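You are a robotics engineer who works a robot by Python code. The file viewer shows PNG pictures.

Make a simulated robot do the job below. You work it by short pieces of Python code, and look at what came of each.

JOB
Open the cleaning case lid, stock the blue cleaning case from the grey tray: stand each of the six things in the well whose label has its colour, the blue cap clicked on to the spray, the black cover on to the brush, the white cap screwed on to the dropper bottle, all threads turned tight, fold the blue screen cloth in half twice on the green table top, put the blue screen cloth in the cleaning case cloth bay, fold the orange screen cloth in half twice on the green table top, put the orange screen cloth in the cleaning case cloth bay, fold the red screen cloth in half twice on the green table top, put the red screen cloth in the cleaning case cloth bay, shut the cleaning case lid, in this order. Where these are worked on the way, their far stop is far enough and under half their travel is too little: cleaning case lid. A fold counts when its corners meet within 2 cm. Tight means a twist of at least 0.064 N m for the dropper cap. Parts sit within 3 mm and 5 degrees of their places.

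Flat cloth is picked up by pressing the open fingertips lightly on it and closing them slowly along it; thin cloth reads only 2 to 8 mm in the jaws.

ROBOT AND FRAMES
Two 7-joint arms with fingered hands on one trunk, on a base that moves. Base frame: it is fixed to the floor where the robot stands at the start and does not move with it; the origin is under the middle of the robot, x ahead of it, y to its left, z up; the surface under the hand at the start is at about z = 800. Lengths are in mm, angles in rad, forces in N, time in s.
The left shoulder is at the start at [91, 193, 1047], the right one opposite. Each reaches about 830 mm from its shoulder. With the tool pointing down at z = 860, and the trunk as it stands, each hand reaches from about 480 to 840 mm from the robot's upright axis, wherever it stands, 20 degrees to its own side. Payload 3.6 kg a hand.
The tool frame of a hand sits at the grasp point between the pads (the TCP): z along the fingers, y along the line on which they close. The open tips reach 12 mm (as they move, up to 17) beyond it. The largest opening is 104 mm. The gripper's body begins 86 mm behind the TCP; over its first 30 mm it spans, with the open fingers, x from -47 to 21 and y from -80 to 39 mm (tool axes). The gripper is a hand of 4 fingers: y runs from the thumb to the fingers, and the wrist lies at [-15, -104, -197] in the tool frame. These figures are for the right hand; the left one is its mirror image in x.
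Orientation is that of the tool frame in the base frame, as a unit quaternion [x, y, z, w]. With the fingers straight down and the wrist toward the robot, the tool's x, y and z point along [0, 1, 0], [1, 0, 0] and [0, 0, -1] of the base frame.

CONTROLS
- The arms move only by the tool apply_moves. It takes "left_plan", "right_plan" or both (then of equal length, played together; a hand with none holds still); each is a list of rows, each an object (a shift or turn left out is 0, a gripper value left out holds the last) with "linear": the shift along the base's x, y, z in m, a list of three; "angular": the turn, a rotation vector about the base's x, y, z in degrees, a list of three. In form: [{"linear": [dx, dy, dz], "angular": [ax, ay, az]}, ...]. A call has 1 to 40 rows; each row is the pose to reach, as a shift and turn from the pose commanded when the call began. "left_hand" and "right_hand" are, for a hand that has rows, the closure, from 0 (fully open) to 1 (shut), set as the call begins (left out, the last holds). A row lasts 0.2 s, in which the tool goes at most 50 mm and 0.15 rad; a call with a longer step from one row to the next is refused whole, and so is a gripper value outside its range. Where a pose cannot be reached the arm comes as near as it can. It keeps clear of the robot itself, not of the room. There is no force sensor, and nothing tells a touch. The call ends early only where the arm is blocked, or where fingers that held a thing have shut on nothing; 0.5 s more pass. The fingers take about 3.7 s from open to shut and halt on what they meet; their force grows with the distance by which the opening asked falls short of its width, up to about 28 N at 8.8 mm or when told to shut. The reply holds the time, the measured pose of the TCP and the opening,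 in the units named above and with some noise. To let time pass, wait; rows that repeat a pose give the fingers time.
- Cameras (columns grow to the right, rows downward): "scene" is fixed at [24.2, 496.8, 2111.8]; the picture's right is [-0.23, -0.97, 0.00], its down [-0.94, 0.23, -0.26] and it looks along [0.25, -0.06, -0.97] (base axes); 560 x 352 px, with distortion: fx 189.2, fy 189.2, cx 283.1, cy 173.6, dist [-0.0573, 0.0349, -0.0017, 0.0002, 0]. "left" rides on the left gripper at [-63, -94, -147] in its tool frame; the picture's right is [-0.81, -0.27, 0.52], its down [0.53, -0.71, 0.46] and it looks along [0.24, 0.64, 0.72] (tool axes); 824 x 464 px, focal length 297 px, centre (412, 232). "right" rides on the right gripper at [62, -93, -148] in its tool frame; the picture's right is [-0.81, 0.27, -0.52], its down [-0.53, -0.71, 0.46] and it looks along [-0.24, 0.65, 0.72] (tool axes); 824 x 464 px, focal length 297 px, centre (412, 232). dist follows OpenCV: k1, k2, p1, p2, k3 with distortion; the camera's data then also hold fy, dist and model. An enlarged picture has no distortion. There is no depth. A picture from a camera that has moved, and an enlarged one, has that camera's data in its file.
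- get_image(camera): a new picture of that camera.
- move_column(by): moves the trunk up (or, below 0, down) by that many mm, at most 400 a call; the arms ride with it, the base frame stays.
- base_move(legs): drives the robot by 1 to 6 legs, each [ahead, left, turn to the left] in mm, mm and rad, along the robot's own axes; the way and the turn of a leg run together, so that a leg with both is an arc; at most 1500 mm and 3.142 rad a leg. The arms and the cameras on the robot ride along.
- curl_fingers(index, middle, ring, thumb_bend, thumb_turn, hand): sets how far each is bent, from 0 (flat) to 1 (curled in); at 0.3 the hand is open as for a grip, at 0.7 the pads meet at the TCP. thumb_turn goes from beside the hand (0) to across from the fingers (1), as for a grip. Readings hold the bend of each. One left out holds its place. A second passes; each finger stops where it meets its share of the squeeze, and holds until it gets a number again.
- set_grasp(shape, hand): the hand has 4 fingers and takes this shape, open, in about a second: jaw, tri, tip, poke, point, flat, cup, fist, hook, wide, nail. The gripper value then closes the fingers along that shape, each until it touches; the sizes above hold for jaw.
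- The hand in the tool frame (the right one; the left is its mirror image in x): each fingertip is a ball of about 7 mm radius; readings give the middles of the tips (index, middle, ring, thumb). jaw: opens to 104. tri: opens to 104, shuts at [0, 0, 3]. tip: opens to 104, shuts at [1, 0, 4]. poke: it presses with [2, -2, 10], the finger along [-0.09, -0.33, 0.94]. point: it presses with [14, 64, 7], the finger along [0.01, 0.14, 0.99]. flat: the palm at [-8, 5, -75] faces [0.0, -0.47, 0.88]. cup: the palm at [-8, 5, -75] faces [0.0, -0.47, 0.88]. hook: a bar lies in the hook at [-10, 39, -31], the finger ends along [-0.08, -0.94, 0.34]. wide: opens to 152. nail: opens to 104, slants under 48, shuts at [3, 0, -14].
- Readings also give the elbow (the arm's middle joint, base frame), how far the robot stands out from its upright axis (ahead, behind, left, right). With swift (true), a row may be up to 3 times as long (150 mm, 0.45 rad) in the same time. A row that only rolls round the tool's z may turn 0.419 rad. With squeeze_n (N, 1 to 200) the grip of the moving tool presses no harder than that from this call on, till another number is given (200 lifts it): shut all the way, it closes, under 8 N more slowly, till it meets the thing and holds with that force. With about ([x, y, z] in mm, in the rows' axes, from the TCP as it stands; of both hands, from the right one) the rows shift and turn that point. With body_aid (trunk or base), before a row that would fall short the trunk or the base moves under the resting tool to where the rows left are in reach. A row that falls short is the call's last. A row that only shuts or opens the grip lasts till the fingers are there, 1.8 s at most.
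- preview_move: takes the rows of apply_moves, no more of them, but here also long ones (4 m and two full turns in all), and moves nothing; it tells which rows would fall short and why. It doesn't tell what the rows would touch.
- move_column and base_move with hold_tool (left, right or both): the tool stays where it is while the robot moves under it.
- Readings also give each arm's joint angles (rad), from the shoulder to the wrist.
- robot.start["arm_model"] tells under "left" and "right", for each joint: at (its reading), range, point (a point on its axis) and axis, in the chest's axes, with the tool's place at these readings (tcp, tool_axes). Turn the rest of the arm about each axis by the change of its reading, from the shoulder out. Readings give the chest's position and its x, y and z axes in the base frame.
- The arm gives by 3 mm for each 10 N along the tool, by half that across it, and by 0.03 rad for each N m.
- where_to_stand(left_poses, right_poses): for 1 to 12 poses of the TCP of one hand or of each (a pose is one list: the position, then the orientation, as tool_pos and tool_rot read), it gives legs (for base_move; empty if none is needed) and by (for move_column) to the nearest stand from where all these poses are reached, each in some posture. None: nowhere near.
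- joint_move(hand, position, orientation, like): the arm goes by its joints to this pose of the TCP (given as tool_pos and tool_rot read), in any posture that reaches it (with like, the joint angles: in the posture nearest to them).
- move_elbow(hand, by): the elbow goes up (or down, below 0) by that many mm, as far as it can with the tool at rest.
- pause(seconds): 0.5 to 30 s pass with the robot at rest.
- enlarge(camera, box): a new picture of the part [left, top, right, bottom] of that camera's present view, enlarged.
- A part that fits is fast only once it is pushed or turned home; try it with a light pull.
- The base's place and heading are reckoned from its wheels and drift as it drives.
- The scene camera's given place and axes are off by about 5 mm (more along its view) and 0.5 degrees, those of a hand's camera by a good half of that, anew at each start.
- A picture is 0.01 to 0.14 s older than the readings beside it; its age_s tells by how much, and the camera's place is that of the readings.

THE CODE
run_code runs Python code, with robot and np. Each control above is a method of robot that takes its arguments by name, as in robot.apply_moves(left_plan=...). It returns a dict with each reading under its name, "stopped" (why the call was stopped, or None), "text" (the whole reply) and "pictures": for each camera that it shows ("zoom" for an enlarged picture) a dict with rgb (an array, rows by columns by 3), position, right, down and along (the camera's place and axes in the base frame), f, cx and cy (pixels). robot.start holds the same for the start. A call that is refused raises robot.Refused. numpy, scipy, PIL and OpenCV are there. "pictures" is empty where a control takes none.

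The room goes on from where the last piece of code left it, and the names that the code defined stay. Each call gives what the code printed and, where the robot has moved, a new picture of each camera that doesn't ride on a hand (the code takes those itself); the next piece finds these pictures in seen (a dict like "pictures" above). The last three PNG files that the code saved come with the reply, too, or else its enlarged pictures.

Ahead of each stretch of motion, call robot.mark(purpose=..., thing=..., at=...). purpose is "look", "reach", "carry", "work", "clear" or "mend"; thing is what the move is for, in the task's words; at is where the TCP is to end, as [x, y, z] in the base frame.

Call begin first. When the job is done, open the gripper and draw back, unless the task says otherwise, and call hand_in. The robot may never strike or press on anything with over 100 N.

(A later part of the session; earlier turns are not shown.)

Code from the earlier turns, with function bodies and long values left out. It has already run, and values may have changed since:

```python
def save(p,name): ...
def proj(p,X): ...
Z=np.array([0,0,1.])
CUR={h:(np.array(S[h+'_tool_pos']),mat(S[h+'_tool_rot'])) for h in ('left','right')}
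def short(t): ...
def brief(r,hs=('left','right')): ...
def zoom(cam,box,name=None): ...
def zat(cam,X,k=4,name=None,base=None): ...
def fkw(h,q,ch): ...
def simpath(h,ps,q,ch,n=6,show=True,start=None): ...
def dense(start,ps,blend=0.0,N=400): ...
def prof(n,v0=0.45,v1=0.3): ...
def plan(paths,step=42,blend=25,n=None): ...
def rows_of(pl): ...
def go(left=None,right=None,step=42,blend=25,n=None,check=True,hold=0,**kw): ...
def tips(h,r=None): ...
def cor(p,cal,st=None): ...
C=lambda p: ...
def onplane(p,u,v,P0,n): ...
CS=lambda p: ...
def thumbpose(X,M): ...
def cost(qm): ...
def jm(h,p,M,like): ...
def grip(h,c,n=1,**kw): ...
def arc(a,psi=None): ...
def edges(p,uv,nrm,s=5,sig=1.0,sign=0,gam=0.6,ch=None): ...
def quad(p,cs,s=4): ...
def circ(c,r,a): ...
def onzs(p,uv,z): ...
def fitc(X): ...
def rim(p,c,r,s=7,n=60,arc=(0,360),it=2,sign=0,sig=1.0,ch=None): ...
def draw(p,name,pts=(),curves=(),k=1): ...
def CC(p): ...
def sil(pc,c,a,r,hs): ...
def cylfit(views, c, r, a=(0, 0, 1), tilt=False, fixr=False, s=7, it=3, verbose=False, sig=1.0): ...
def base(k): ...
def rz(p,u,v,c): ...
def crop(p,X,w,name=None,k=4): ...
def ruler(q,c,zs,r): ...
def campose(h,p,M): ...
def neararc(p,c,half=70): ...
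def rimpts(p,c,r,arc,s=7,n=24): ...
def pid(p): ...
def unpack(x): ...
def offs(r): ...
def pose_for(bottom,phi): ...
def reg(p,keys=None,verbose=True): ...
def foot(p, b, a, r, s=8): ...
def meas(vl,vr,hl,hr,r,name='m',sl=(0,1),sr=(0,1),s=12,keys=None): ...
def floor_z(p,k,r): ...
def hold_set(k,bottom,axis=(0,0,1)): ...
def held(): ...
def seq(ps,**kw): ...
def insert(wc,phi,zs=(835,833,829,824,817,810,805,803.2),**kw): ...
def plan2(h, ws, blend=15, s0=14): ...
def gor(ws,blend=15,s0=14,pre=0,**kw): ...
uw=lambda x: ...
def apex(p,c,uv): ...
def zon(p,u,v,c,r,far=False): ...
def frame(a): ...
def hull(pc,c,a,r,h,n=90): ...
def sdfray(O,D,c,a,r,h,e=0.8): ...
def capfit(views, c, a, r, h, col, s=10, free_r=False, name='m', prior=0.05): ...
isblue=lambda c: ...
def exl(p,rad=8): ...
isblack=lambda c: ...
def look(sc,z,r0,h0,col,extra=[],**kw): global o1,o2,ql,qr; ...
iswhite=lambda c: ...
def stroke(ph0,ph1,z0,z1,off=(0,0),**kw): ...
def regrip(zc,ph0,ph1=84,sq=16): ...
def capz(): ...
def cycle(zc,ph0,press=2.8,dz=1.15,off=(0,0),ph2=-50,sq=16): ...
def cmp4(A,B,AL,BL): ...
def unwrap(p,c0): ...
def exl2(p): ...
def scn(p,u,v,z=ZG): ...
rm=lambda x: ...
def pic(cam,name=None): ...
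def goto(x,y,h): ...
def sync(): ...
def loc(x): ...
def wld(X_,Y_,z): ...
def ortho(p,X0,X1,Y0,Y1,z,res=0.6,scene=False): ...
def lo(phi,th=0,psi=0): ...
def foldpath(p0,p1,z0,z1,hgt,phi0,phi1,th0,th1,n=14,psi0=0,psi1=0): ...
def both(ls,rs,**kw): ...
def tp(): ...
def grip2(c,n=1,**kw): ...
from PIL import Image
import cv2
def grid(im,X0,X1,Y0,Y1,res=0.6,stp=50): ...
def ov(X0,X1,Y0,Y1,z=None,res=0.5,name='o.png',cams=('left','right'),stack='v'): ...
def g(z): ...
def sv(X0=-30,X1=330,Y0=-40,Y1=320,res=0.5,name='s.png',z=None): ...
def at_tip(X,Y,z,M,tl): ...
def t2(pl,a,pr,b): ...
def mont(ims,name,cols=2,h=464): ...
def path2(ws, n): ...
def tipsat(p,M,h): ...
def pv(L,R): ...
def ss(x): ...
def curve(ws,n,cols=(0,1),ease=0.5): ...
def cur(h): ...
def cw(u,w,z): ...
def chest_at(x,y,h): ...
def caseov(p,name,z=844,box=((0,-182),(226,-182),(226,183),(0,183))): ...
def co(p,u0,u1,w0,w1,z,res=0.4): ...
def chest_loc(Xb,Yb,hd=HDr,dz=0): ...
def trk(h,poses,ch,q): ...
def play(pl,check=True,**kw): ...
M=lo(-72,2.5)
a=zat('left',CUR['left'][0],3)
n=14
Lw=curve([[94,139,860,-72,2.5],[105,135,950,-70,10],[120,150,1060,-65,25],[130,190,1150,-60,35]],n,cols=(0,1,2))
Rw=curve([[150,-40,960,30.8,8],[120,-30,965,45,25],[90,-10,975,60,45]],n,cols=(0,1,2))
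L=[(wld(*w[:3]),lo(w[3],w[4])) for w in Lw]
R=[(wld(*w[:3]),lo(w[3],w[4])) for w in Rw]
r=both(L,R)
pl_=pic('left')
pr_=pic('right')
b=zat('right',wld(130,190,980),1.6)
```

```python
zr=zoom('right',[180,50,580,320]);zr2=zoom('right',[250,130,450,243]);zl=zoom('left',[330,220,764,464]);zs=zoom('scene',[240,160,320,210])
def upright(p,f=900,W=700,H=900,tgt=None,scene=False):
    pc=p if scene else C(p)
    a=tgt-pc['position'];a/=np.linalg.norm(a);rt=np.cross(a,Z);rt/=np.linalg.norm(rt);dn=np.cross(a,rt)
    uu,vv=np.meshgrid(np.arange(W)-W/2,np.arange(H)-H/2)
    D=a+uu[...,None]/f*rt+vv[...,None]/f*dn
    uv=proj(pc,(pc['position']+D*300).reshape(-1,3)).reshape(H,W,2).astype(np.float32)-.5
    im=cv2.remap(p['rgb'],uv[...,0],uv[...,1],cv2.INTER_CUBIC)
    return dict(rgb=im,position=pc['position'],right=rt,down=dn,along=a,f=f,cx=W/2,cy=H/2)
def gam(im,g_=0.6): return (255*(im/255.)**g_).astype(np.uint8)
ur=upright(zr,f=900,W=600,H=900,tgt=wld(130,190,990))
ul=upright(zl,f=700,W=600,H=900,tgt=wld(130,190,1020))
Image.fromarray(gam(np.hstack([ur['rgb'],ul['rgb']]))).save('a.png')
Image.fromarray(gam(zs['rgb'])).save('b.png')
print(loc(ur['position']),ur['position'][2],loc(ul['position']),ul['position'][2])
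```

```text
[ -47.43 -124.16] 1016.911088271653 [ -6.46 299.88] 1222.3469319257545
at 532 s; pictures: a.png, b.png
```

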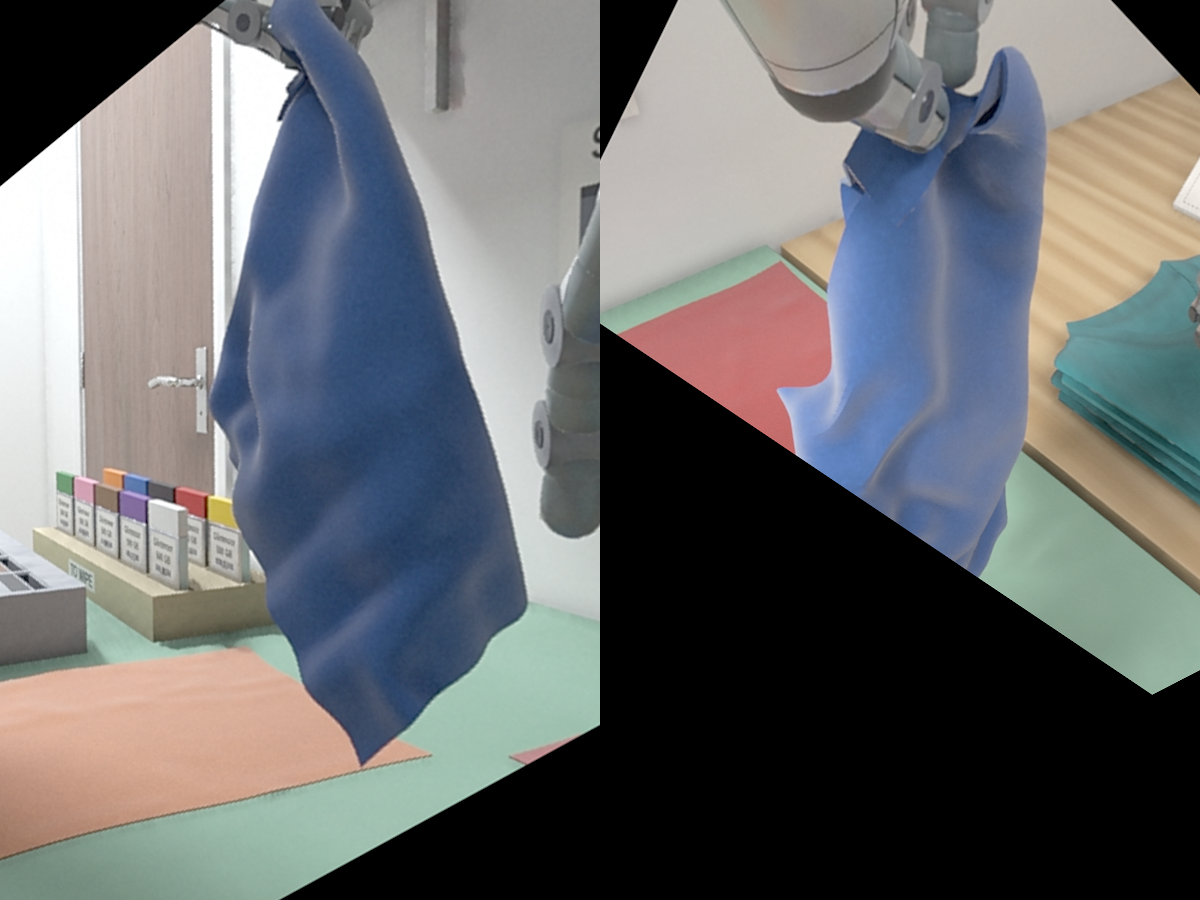

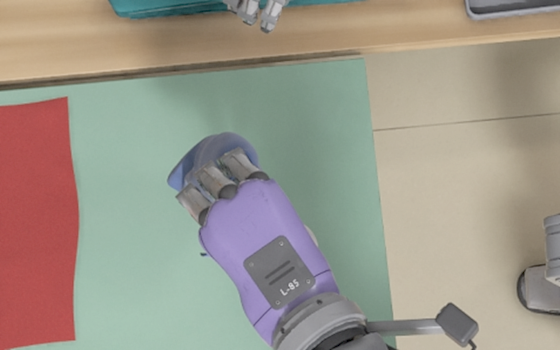

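```python
def rayof(p,uv):
    d=p['along']+(uv[0]-p['cx'])/p['f']*p['right']+(uv[1]-p['cy'])/p['f']*p['down'];return p['position'],d/np.linalg.norm(d)
def tr2(obs):
    A=np.zeros((3,3));b=np.zeros(3);rs=[rayof(*o) for o in obs]
    for o,d in rs: Pm=np.eye(3)-np.outer(d,d);A+=Pm;b+=Pm@o
    x=np.linalg.solve(A,b);e=[np.linalg.norm(np.cross(x-o,d)) for o,d in rs]
    return np.r_[loc(x),x[2]].round(1),np.round(e,1)
print(zs['rgb'].shape)
print('right pt',tr2([(ur,(527,605)),(zs,(168,183))]))
print('left pt',tr2([(ul,(178,390)),(zs,(202,254))]))
zs2=zoom('scene',[256,172,292,195]);Image.fromarray(gam(cv2.resize(zs2['rgb'],None,fx=1.5,fy=1.5))).save('b.png')
z3=zoom('right',[310,230,447,307]);z4=zoom('right',[290,130,427,207]);z5=zoom('left',[410,387,547,464])
mont([gam(z3['rgb']),gam(z4['rgb']),gam(z5['rgb'])],'a.png',cols=1)
```

```text
(350, 560, 3)
right pt (array([197.2, 138.2, 928.9]), array([5.3, 5.3]))
left pt (array([ 157.5,  225.4, 1051.5]), array([2.5, 2.5]))
at 532 s; pictures: b.png, a.png
```

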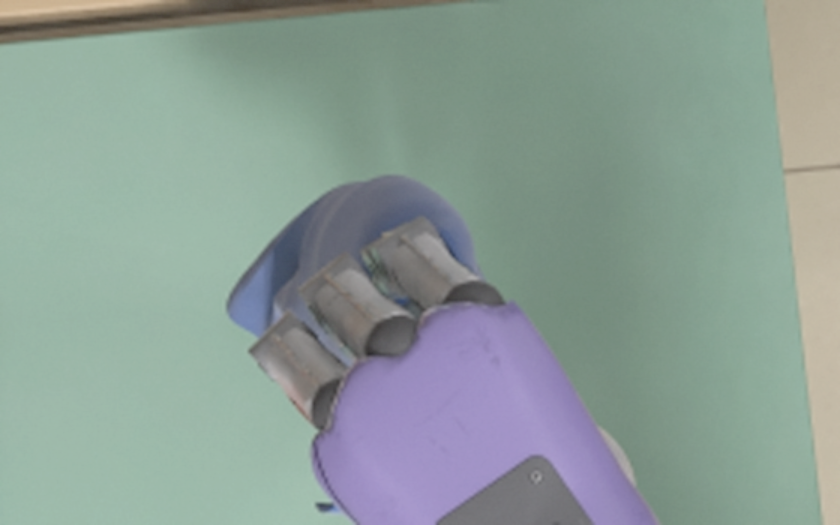

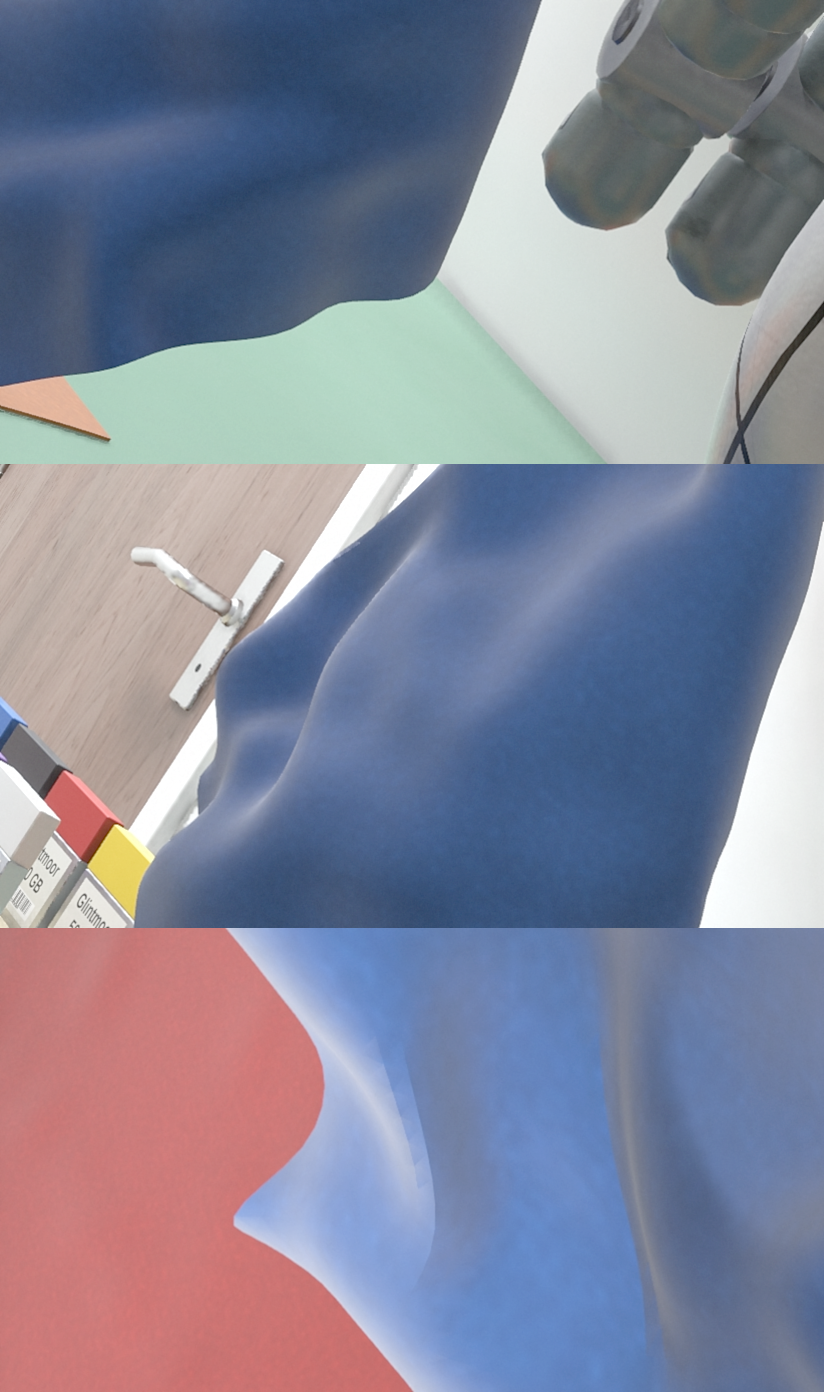

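```python
robot.mark(purpose='mend',thing='blue screen cloth',at=wld(30,170,865).tolist())
n=22
Lw=curve([[130,190,1150,-60,35],[205,175,1130,-72,28],[255,165,1092,-80,22],[235,165,1055,-80,20],[130,168,950,-80,12],[30,170,865,-80,8]],n,cols=(0,1,2))
Rw=curve([[90,-10,975,60,45],[140,-20,968,68,28],[195,0,950,75,10]],n,cols=(0,1,2))
L=[(wld(*w[:3]),lo(w[3],w[4])) for w in Lw];R=[(wld(*w[:3]),lo(w[3],w[4])) for w in Rw]
r=both(L,R)
pl_=pic('left');pr_=pic('right')
Image.fromarray(gam(np.vstack([pl_['rgb'],pr_['rgb']]),0.75)).save('a.png')
sv(-60,340,-40,330,res=0.5,name='s.png')
```

```text
left at [229.8 403.7 865.3] err [0.01 0.48 0.3 ] ang [ 0.08 -0.27  0.14] open 0.0 t 536.7
right at [423.7 539.6 950.1] err [0.2 0.  0.1] ang [0.01 0.2  0.24] open 40.0 t 536.7
at 537 s; pictures: scene, a.png, s.png
```

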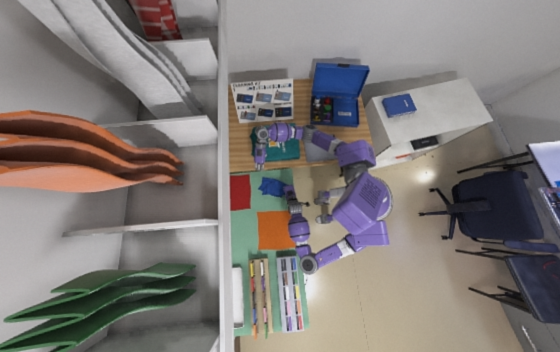

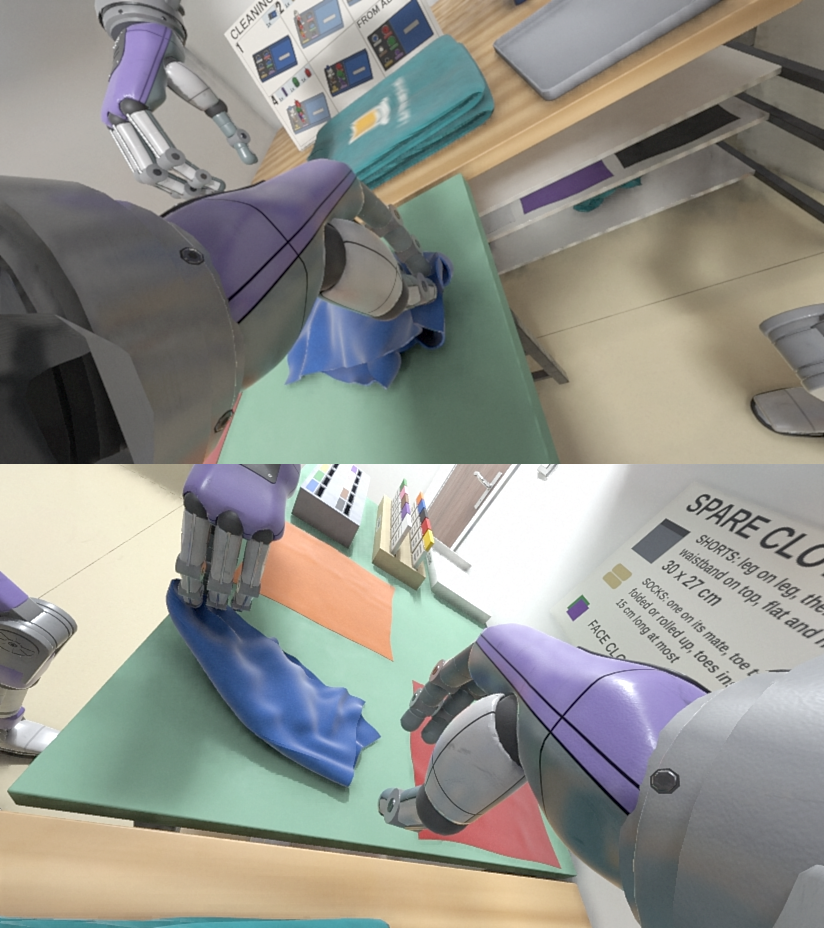

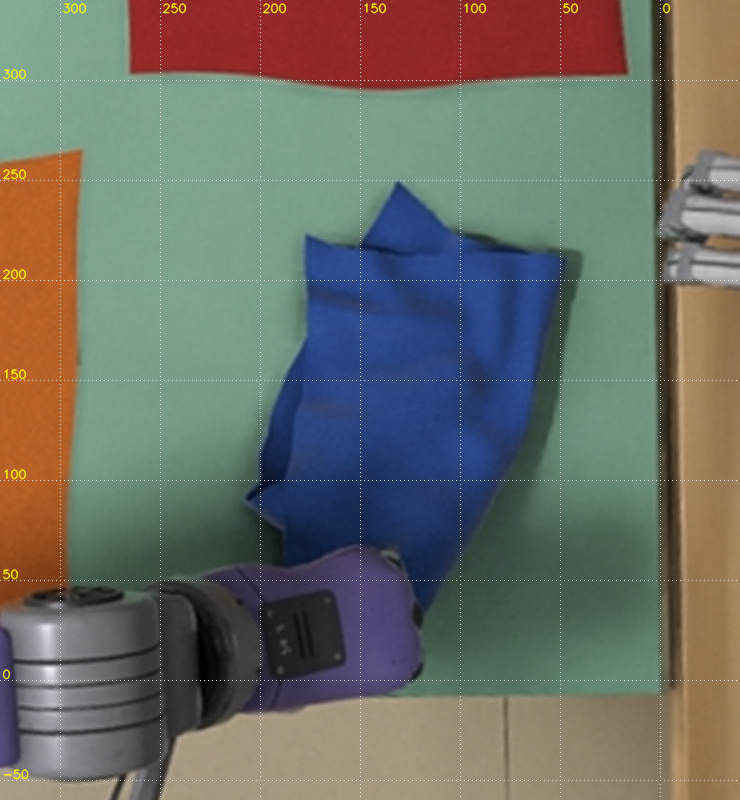

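```python
robot.mark(purpose='mend',thing='blue screen cloth',at=wld(200,142,845).tolist())
Rw=curve([[195,0,950,75,10],[198,95,910,85,5],[200,142,848,88,1]],8,cols=(0,1,2))
R=[(wld(*w[:3]),lo(w[3],w[4])) for w in Rw]
r=play({'right':R},right_hand=0.70)
tp()
P=ov(60,300,20,260,z=806,res=0.4,name='o.png',stack='h')
a=zat('right',wld(205,145,808),3);b=zat('left',wld(150,190,808),3)
mont([gam(a['rgb'],.8),gam(b['rgb'],.8)],'a.png',cols=1)
```

```text
right at [283.9 566.4 847.7] err [-0.14 -0.35 -0.3 ] ang [-0.24  0.16 -0.03] open 30.4 t 538.8
left [[26.8, 154.7, 864.3], [42.1, 166.9, 861.0], [27.9, 170.5, 863.6]]
right [[194.4, 164.5, 844.7], [211.4, 164.7, 844.4], [198.8, 118.2, 844.4]]
at 539 s; pictures: scene, o.png, a.png
```

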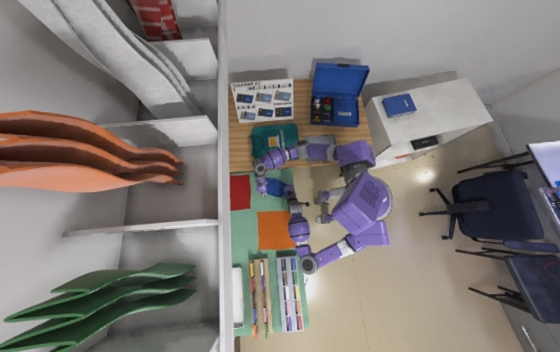

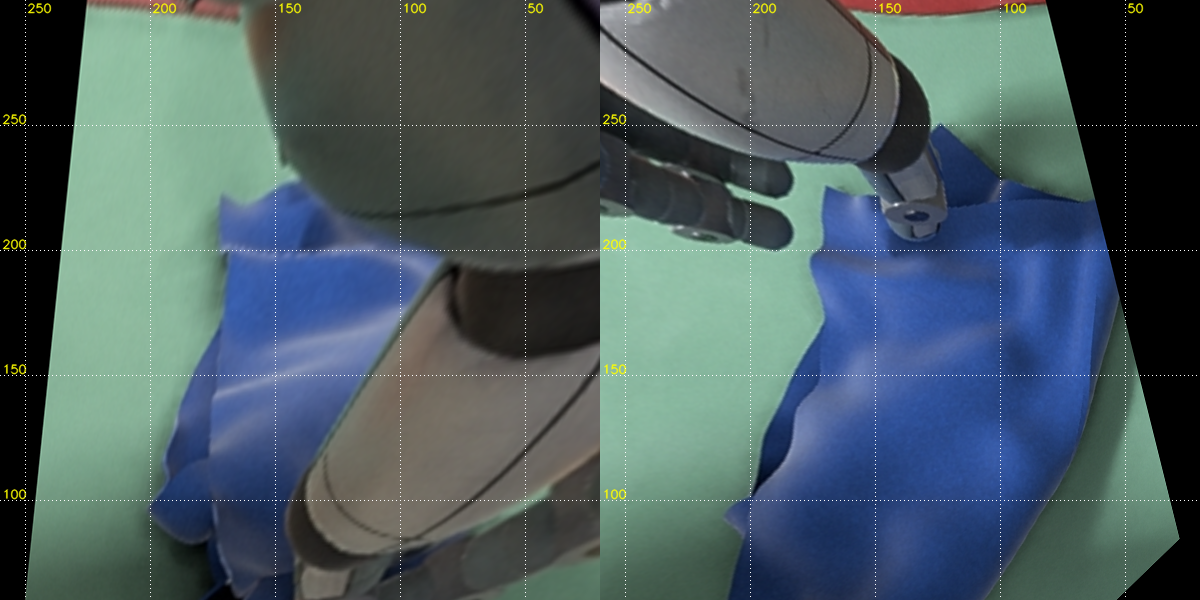

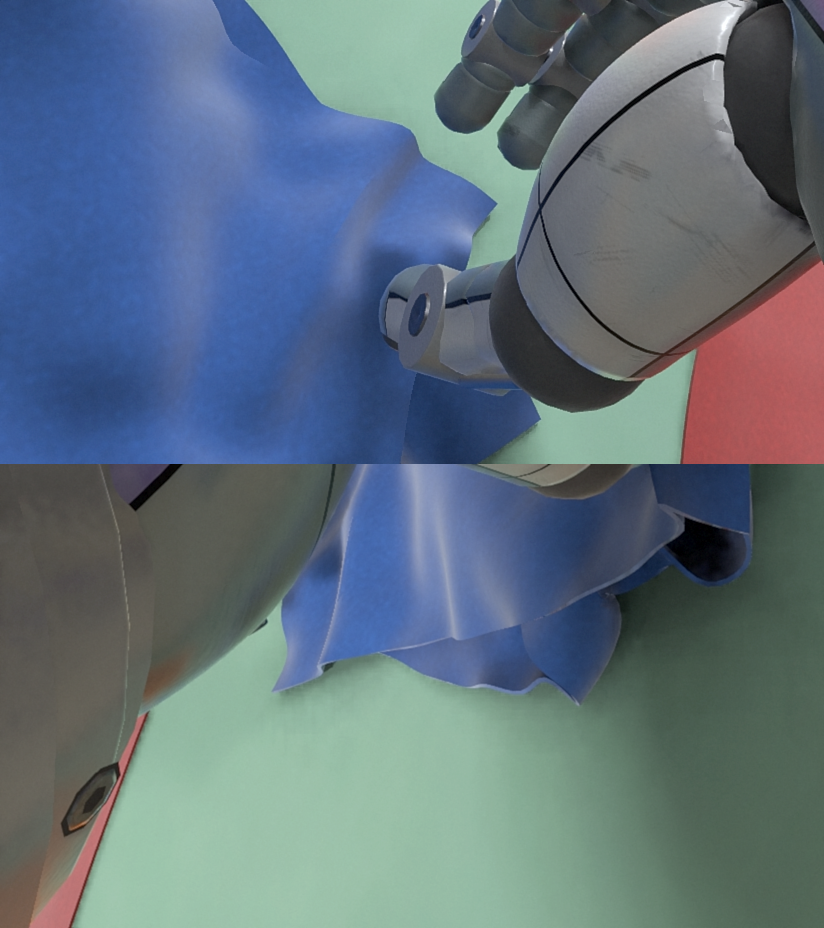

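```python
robot.mark(purpose='mend',thing='blue screen cloth',at=wld(200,140,810).tolist())
M=lo(88,0)
r=play({'right':[(wld(200,140,828),M),(wld(200,140,816),M),(wld(200,140,810.6),M)]})
tp()
r=grip('right',1.0,2,squeeze_n=14)
tp()
r=play({'right':[(wld(200,140,818),M),(wld(200,141,835),M),(wld(200,143,865),M)]})
a=zat('right',CUR['right'][0],2.5);b=pic('left')
mont([gam(a['rgb'],.8),gam(b['rgb'],.8)],'a.png',cols=1)
```

```text
right at [285.8 566.4 813.3] err [-0.21 -0.04  2.7 ] ang [ 0.25  0.06 -0.12] open 30.7 t 539.7
left [[26.4, 154.7, 864.5], [41.7, 166.9, 861.2], [27.4, 170.5, 863.8]]
right [[194.8, 162.6, 809.8], [211.8, 162.8, 809.7], [199.1, 116.2, 810.5]]
right open 0.0 tips [[5.5, 10.8, 3.0], [-11.6, 6.5, 4.9], [-26.4, 2.1, -0.3], [1.0, -2.5, 3.3]] pos [284.7, 566.8, 813.6] t 542.1 
left [[26.4, 154.9, 864.4], [41.7, 167.1, 861.1], [27.4, 170.7, 863.7]]
right [[195.1, 152.4, 810.6], [212.0, 147.5, 808.8], [199.1, 138.9, 810.3]]
right at [282.7 566.5 865.3] err [-0.35 -0.41  0.3 ] ang [ 0.25  0.06 -0.03] open 0.0 t 543.1
at 543 s; pictures: scene, a.png
```

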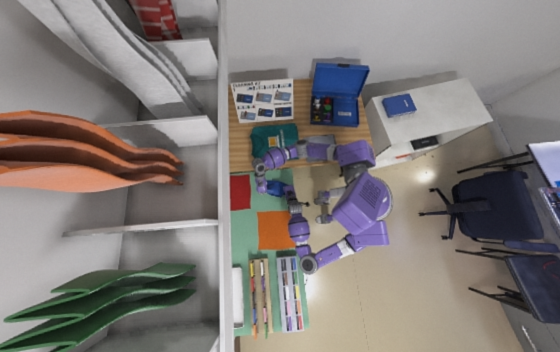

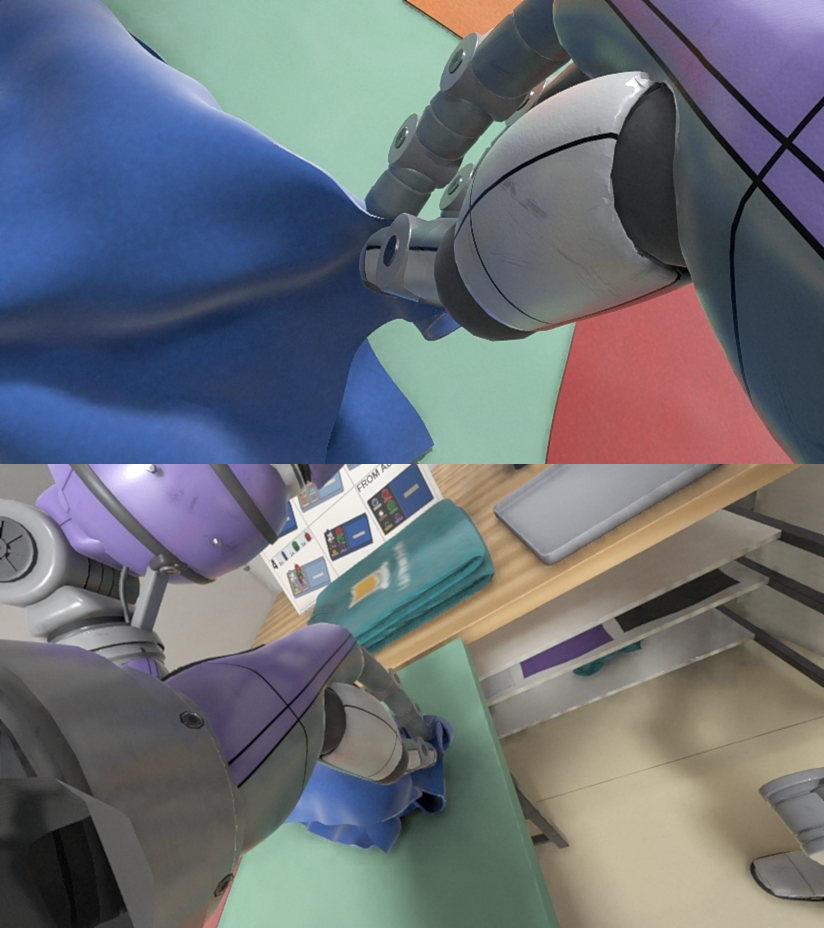

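```python
robot.mark(purpose='mend',thing='blue screen cloth',at=wld(200,120,1085).tolist())
n=12
Lw=curve([[30,170,865,-80,8],[27,145,970,-80,10],[24,120,1085,-80,15]],n,cols=(0,1,2))
Rw=curve([[200,143,865,88,0],[200,130,970,85,8],[200,120,1085,80,15]],n,cols=(0,1,2))
L=[(wld(*w[:3]),lo(w[3],w[4])) for w in Lw];R=[(wld(*w[:3]),lo(w[3],w[4])) for w in Rw]
r=both(L,R)
pl_=pic('left');pr_=pic('right')
Image.fromarray(gam(np.vstack([pl_['rgb'],pr_['rgb']]),0.7)).save('a.png')
zs=zoom('scene',[235,155,325,212]);save(zs,'b.png')
```

```text
left at [ 278.6  389.7 1085.4] err [0.37 0.22 0.4 ] ang [-0.03 -0.03 -0.19] open 0.0 t 546.3
right at [ 305.8  563.  1084.7] err [ 0.04 -0.31 -0.3 ] ang [0.06 0.07 0.03] open 0.0 t 546.3
at 547 s; pictures: scene, a.png, b.png
```

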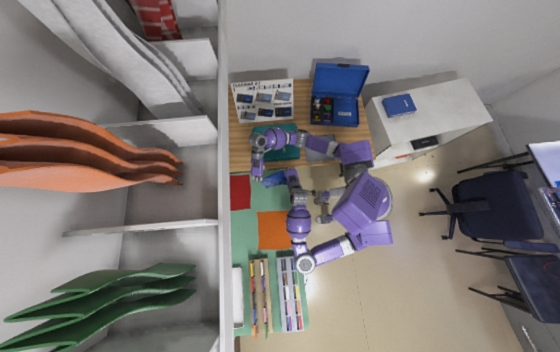

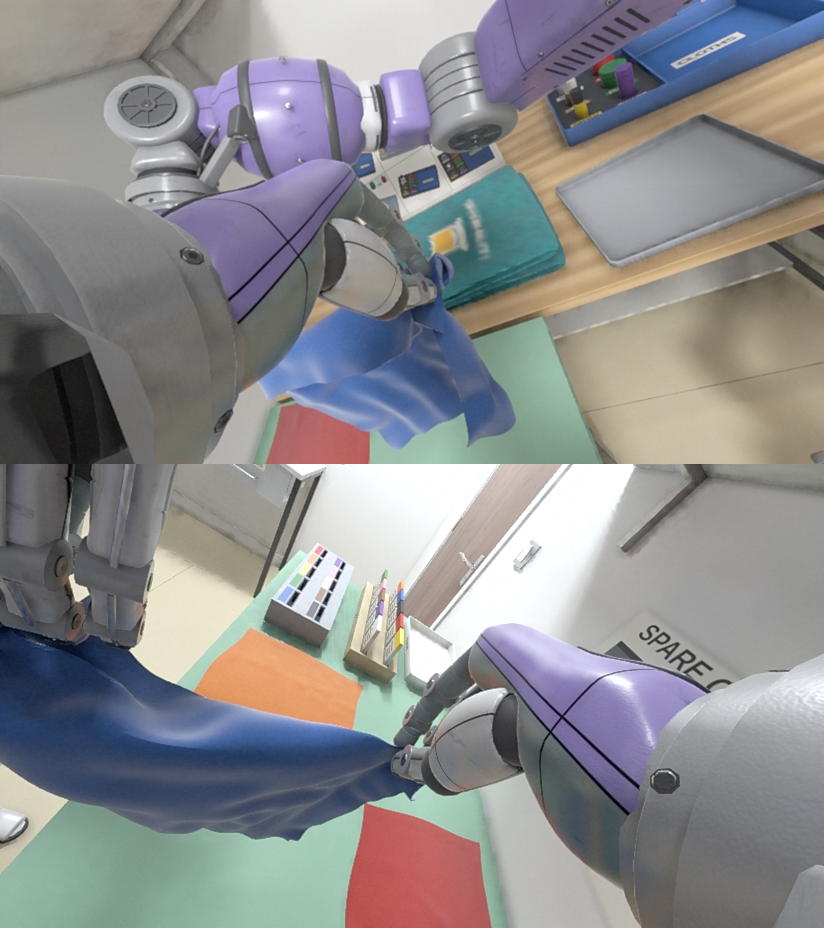

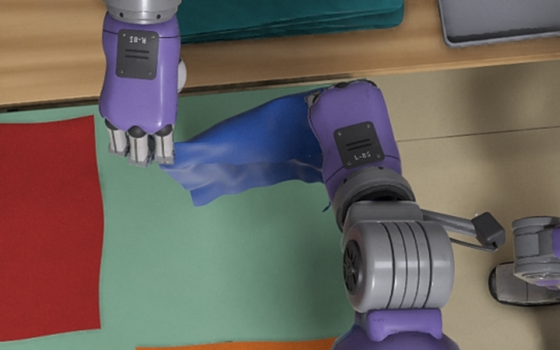

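```python
zl=zoom('left',[220,240,620,464]);zl2=zoom('left',[350,240,530,341]);zr=zoom('right',[0,130,460,389])
mont([gam(zl['rgb'],.7),gam(zl2['rgb'],.7),gam(zr['rgb'],.7)],'a.png',cols=1)
```

```text
at 547 s; pictures: a.png
```

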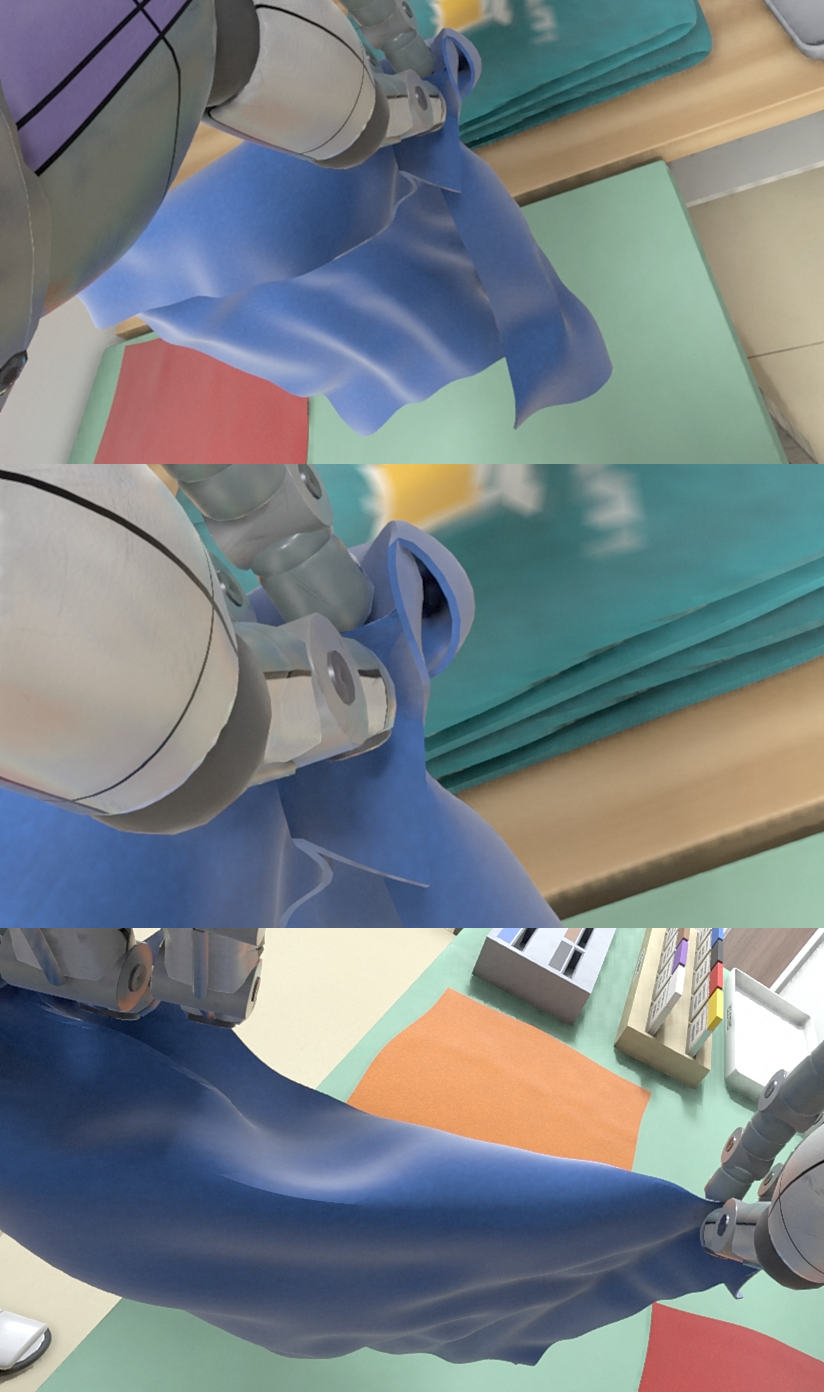

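```python
robot.mark(purpose='work',thing='blue screen cloth',at=wld(202,245,1062).tolist())
n=10
Lw=curve([[24,120,1085,-80,15],[14,185,1076,-70,15],[9,245,1062,-58,15]],n,cols=(0,1,2))
Rw=curve([[200,120,1085,80,15],[201,185,1076,80,15],[202,245,1062,80,15]],n,cols=(0,1,2))
L=[(wld(*w[:3]),lo(w[3],w[4])) for w in Lw];R=[(wld(*w[:3]),lo(w[3],w[4])) for w in Rw]
r=both(L,R)
pl_=pic('left');pr_=pic('right')
Image.fromarray(gam(np.vstack([pl_['rgb'],pr_['rgb']]),0.7)).save('a.png')
zs=zoom('scene',[235,170,325,227]);zl=zoom('left',[220,240,620,464]);mont([gam(zs['rgb'],.8),gam(zl['rgb'],.7)],'b.png',cols=1)
```

```text
left at [ 152.4  394.6 1062.3] err [-0.02  0.38  0.3 ] ang [ 0.16  0.19 -0.09] open 0.0 t 549.8
right at [ 182.5  584.4 1062.1] err [-0.12 -0.44  0.1 ] ang [0.06 0.07 0.03] open 0.0 t 549.8
at 551 s; pictures: scene, a.png, b.png
```

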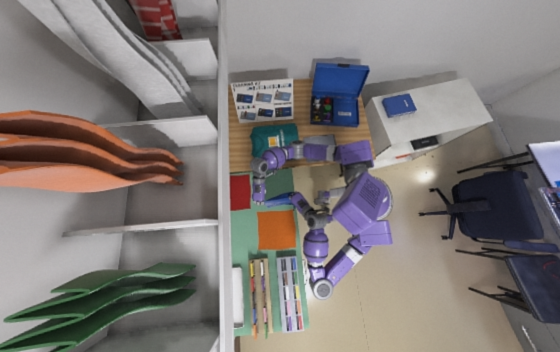

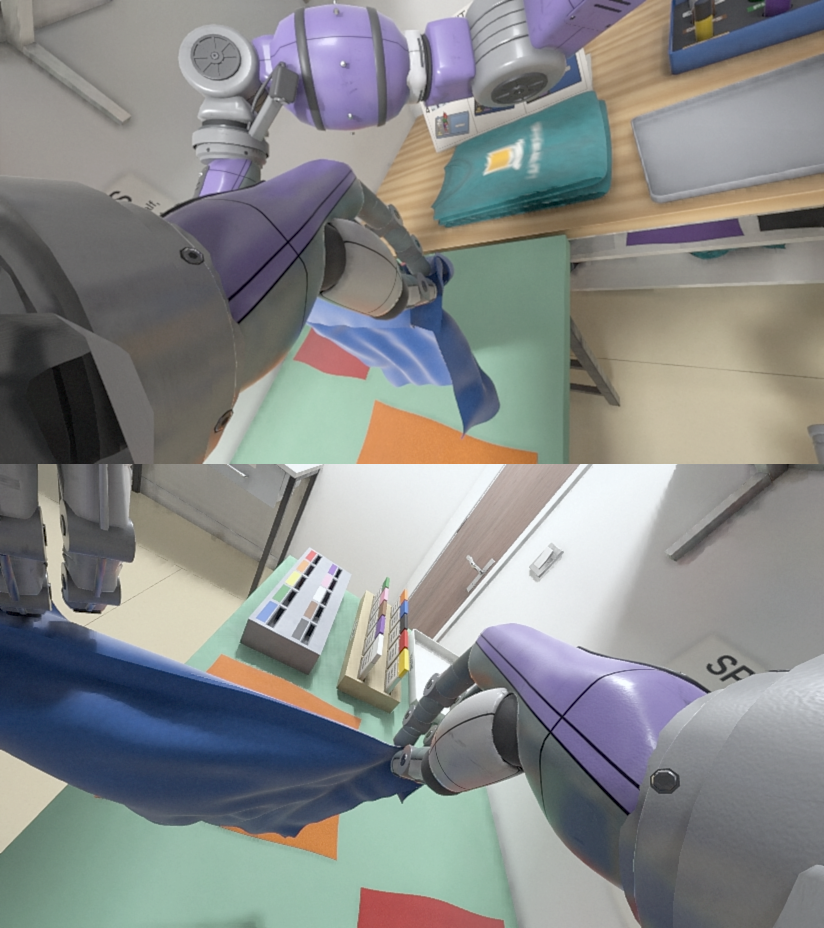

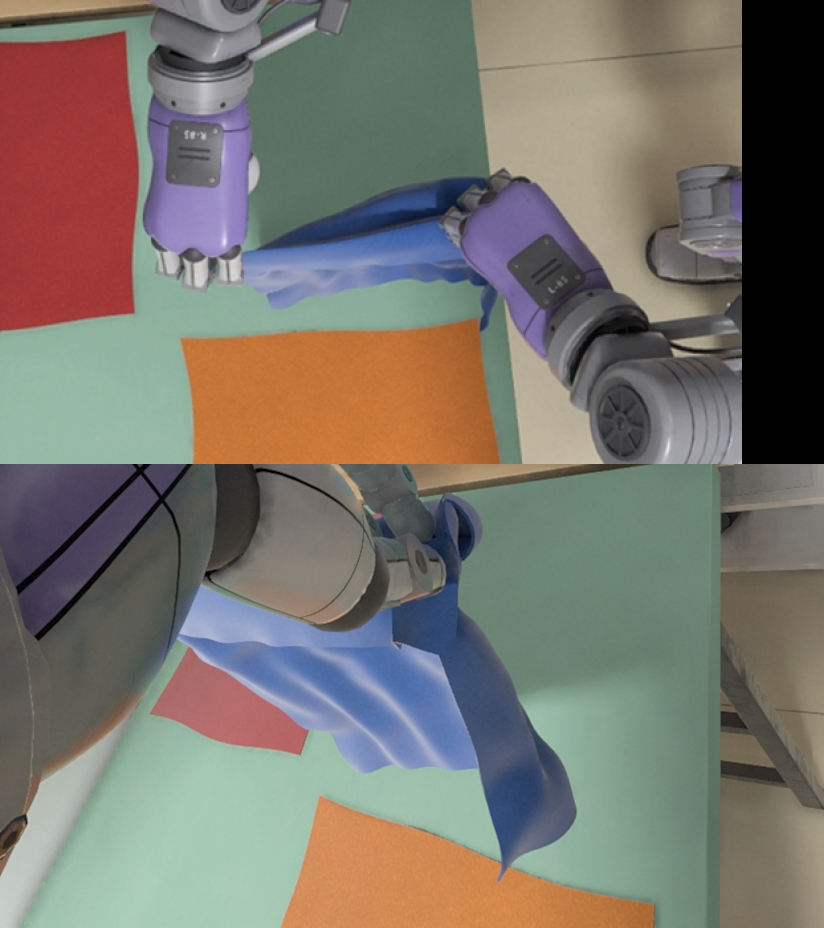

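```python
robot.mark(purpose='work',thing='blue screen cloth',at=wld(202,235,1050).tolist())
n=5
Lw=curve([[9,245,1062,-58,15],[9,235,1022,-50,15]],n,cols=(0,1,2))
Rw=curve([[202,245,1062,80,15],[202,235,1050,80,15]],n,cols=(0,1,2))
L=[(wld(*w[:3]),lo(w[3],w[4])) for w in Lw];R=[(wld(*w[:3]),lo(w[3],w[4])) for w in Rw]
r=both(L,R)
pl_=pic('left');pr_=pic('right')
Image.fromarray(gam(np.vstack([pl_['rgb'],pr_['rgb']]),0.7)).save('a.png')
zs=zoom('scene',[235,170,325,227]);zl=zoom('left',[220,240,620,464]);mont([gam(zs['rgb'],.8),gam(zl['rgb'],.7)],'b.png',cols=1)
```

```text
NOT RUN: left hand would fall short: row 2, 3, 4, 5 (row 2: joint 4 at its end (1 is at the shoulder); short by 9.0 mm and 0.035 rad; the last pose is in reach with the trunk moved by 50.0 mm; with body_aid the robot looks for a place from which the rows are in reach)
left fingertips at the last pose, as now bent (base frame): [[178.0, 395.0, 1023.0], [161.0, 405.0, 1018.0], [151.0, 419.0, 1023.0], [164.0, 390.0, 1020.0]]
right fingertips at the last pose, as now bent (base frame): [[180.0, 581.0, 1050.0], [191.0, 596.0, 1046.0], [199.0, 609.0, 1051.0], [195.0, 581.0, 1046.0]]
Traceback (most recent call last):
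  File "code229", line 6, in <module>
    r=both(L,R)
  File "code122", line 4, in both
    def both(ls,rs,**kw): return play({'left':ls,'right':rs},**kw)
                                 ~~~~^^^^^^^^^^^^^^^^^^^^^^^^^^^^^
  File "code211", line 12, in play
    return _play0(out,check,**kw)
  File "code22", line 36, in play
    if 'fall short' in t: print('NOT RUN:',t[:700]);raise RuntimeError('preview')
                                                    ^^^^^^^^^^^^^^^^^^^^^^^^^^^^^
RuntimeError: preview
at 551 s; pictures: scene
```

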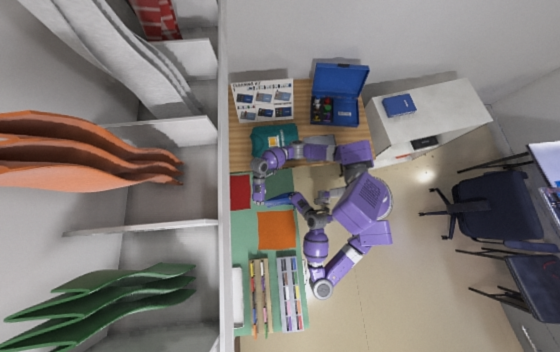

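```python
Lw=curve([[9,245,1062,-58,15],[9,232,1022,-62,10]],n,cols=(0,1,2))
Rw=curve([[202,245,1062,80,15],[202,232,1050,80,15]],n,cols=(0,1,2))
L=[(wld(*w[:3]),lo(w[3],w[4])) for w in Lw];R=[(wld(*w[:3]),lo(w[3],w[4])) for w in Rw]
r=both(L,R)
pl_=pic('left');pr_=pic('right')
Image.fromarray(gam(np.vstack([pl_['rgb'],pr_['rgb']]),0.7)).save('a.png')
zs=zoom('scene',[235,170,325,227]);zl=zoom('left',[220,240,620,464]);mont([gam(zs['rgb'],.8),gam(zl['rgb'],.7)],'b.png',cols=1)
```

```text
left at [ 165.1  393.5 1022.1] err [-0.16  1.32  0.1 ] ang [0.04 0.05 0.05] open 0.0 t 552.0
right at [ 195.8  582.4 1049.1] err [ 0.34 -0.41 -0.9 ] ang [-0.03 -0.    0.04] open 0.0 t 552.0
at 553 s; pictures: scene, a.png, b.png
```

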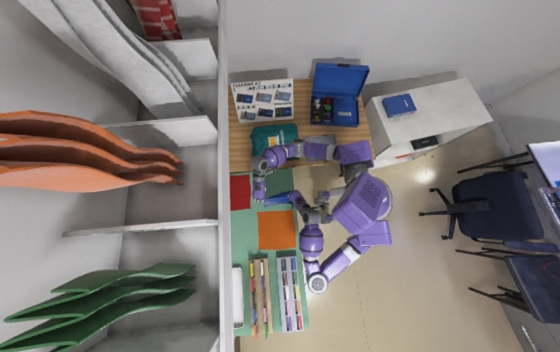

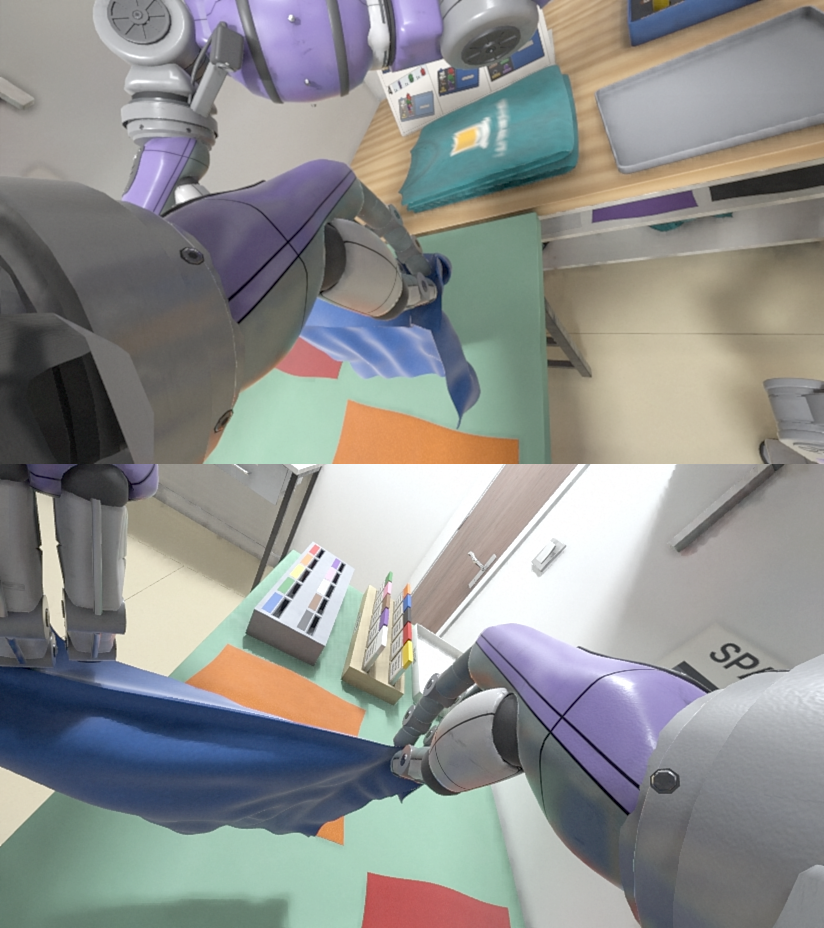

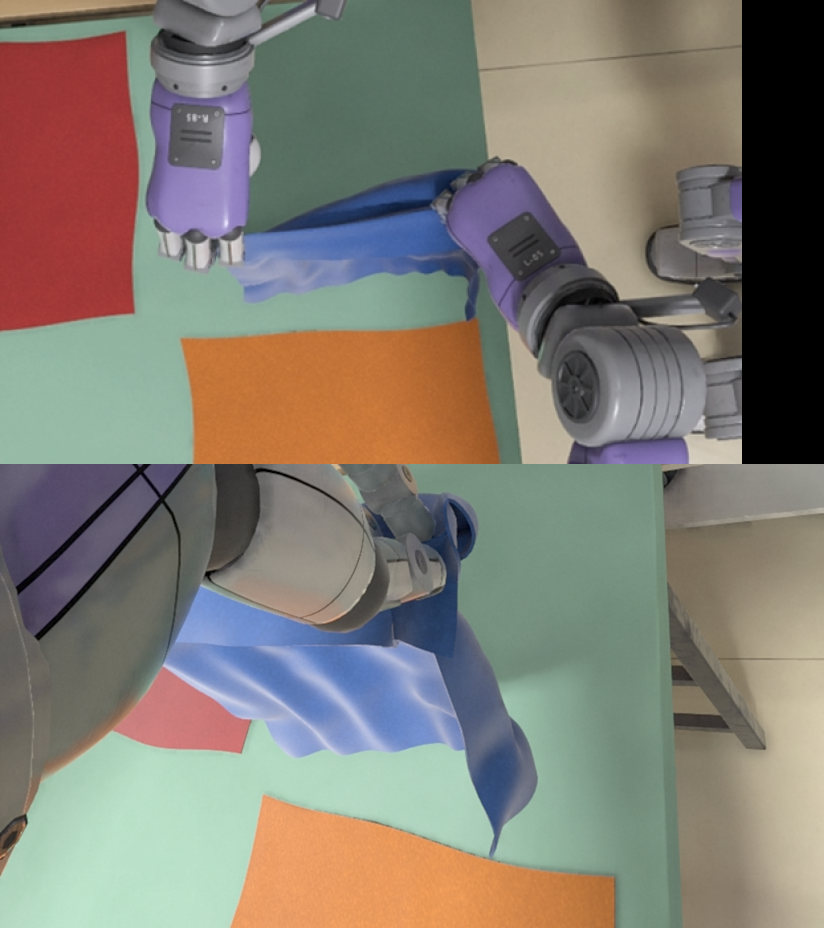

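```python
k=zs['rgb'].shape[0]/464;print(zs['rgb'].shape,zl['rgb'].shape)
cl=C(zl);cr=C(pr_)
print('near corner',tr2([(cl,(492,857-464)),(zs,(470*k,320*k))]))
print('far corner',tr2([(cl,(295,757-464)),(cr,(312,836-464))]),tr2([(zs,(247*k,302*k)),(cr,(312,836-464))]))
z1=zoom('right',[130,310,370,445]);z2=zoom('left',[300,290,540,425])
mont([gam(z1['rgb'],.7),gam(z2['rgb'],.7)],'a.png',cols=1)
```

```text
(350, 560, 3) (464, 824, 3)
near corner (array([ 26.5, 297.6, 912.1]), array([3.6, 3.6]))
far corner (array([213.1, 262.5, 842.5]), array([3.8, 3.8])) (array([209. , 265.5, 847.3]), array([5.6, 5.6]))
at 553 s; pictures: a.png
```

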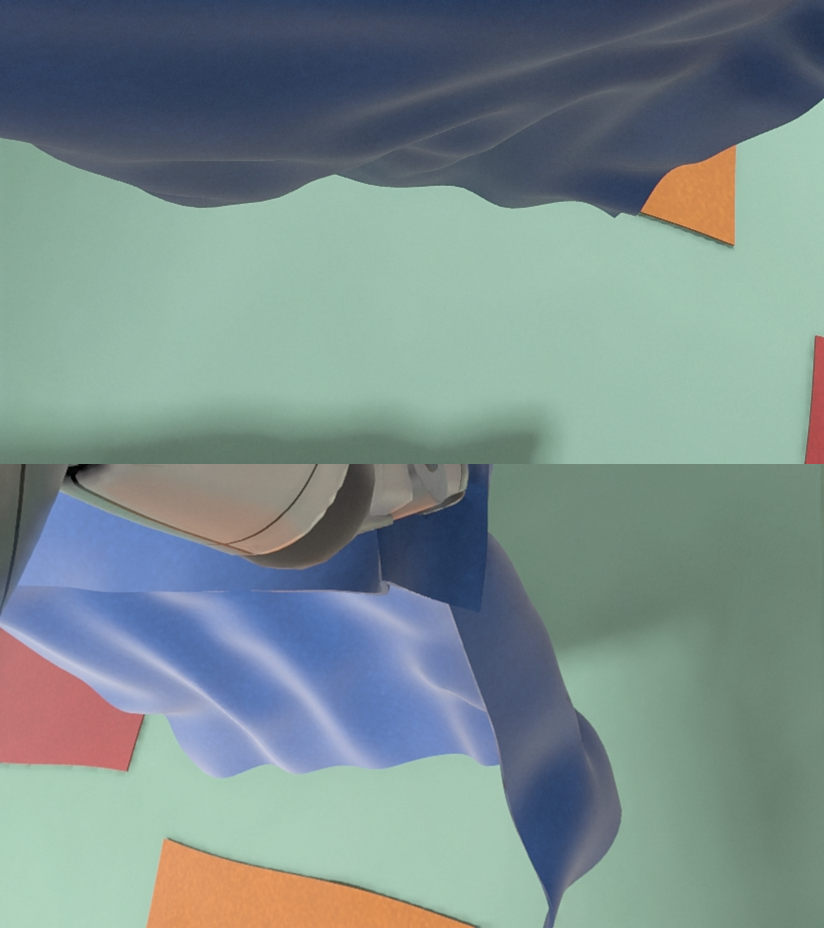

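```python
robot.mark(purpose='work',thing='blue screen cloth',at=wld(202,112,880).tolist())
n=24
W_=np.array([[232,1050, 232,1022,-62,10,15],
             [262,1035, 262,1012,-68,2,15],
             [268,1008, 268,992,-70,-3,15],
             [228,985, 230,974,-68,-3,16],
             [180,966, 183,958,-66,-3,18],
             [140,922, 143,917,-66,-3,20],
             [112,880, 115,877,-68,-3,20]],float)
Wc=curve(W_,n,cols=(0,1))
L=[(wld(9,w[2],w[3]),lo(w[4],w[5])) for w in Wc];R=[(wld(202,w[0],w[1]),lo(80,w[6])) for w in Wc]
r=both(L,R)
pl_=pic('left');pr_=pic('right')
Image.fromarray(gam(np.vstack([pl_['rgb'],pr_['rgb']]),0.7)).save('a.png')
sv(-60,300,20,340,res=0.5,name='s.png')
```

```text
left at [281.2 374.5 877. ] err [ 0.38  0.62 -0.  ] ang [-0.21 -0.17  0.08] open 0.0 t 558.1
right at [313.7 563.1 880.1] err [-0.28 -0.93  0.1 ] ang [-0.06  0.23  0.18] open 0.0 t 558.1
at 558 s; pictures: scene, a.png, s.png
```

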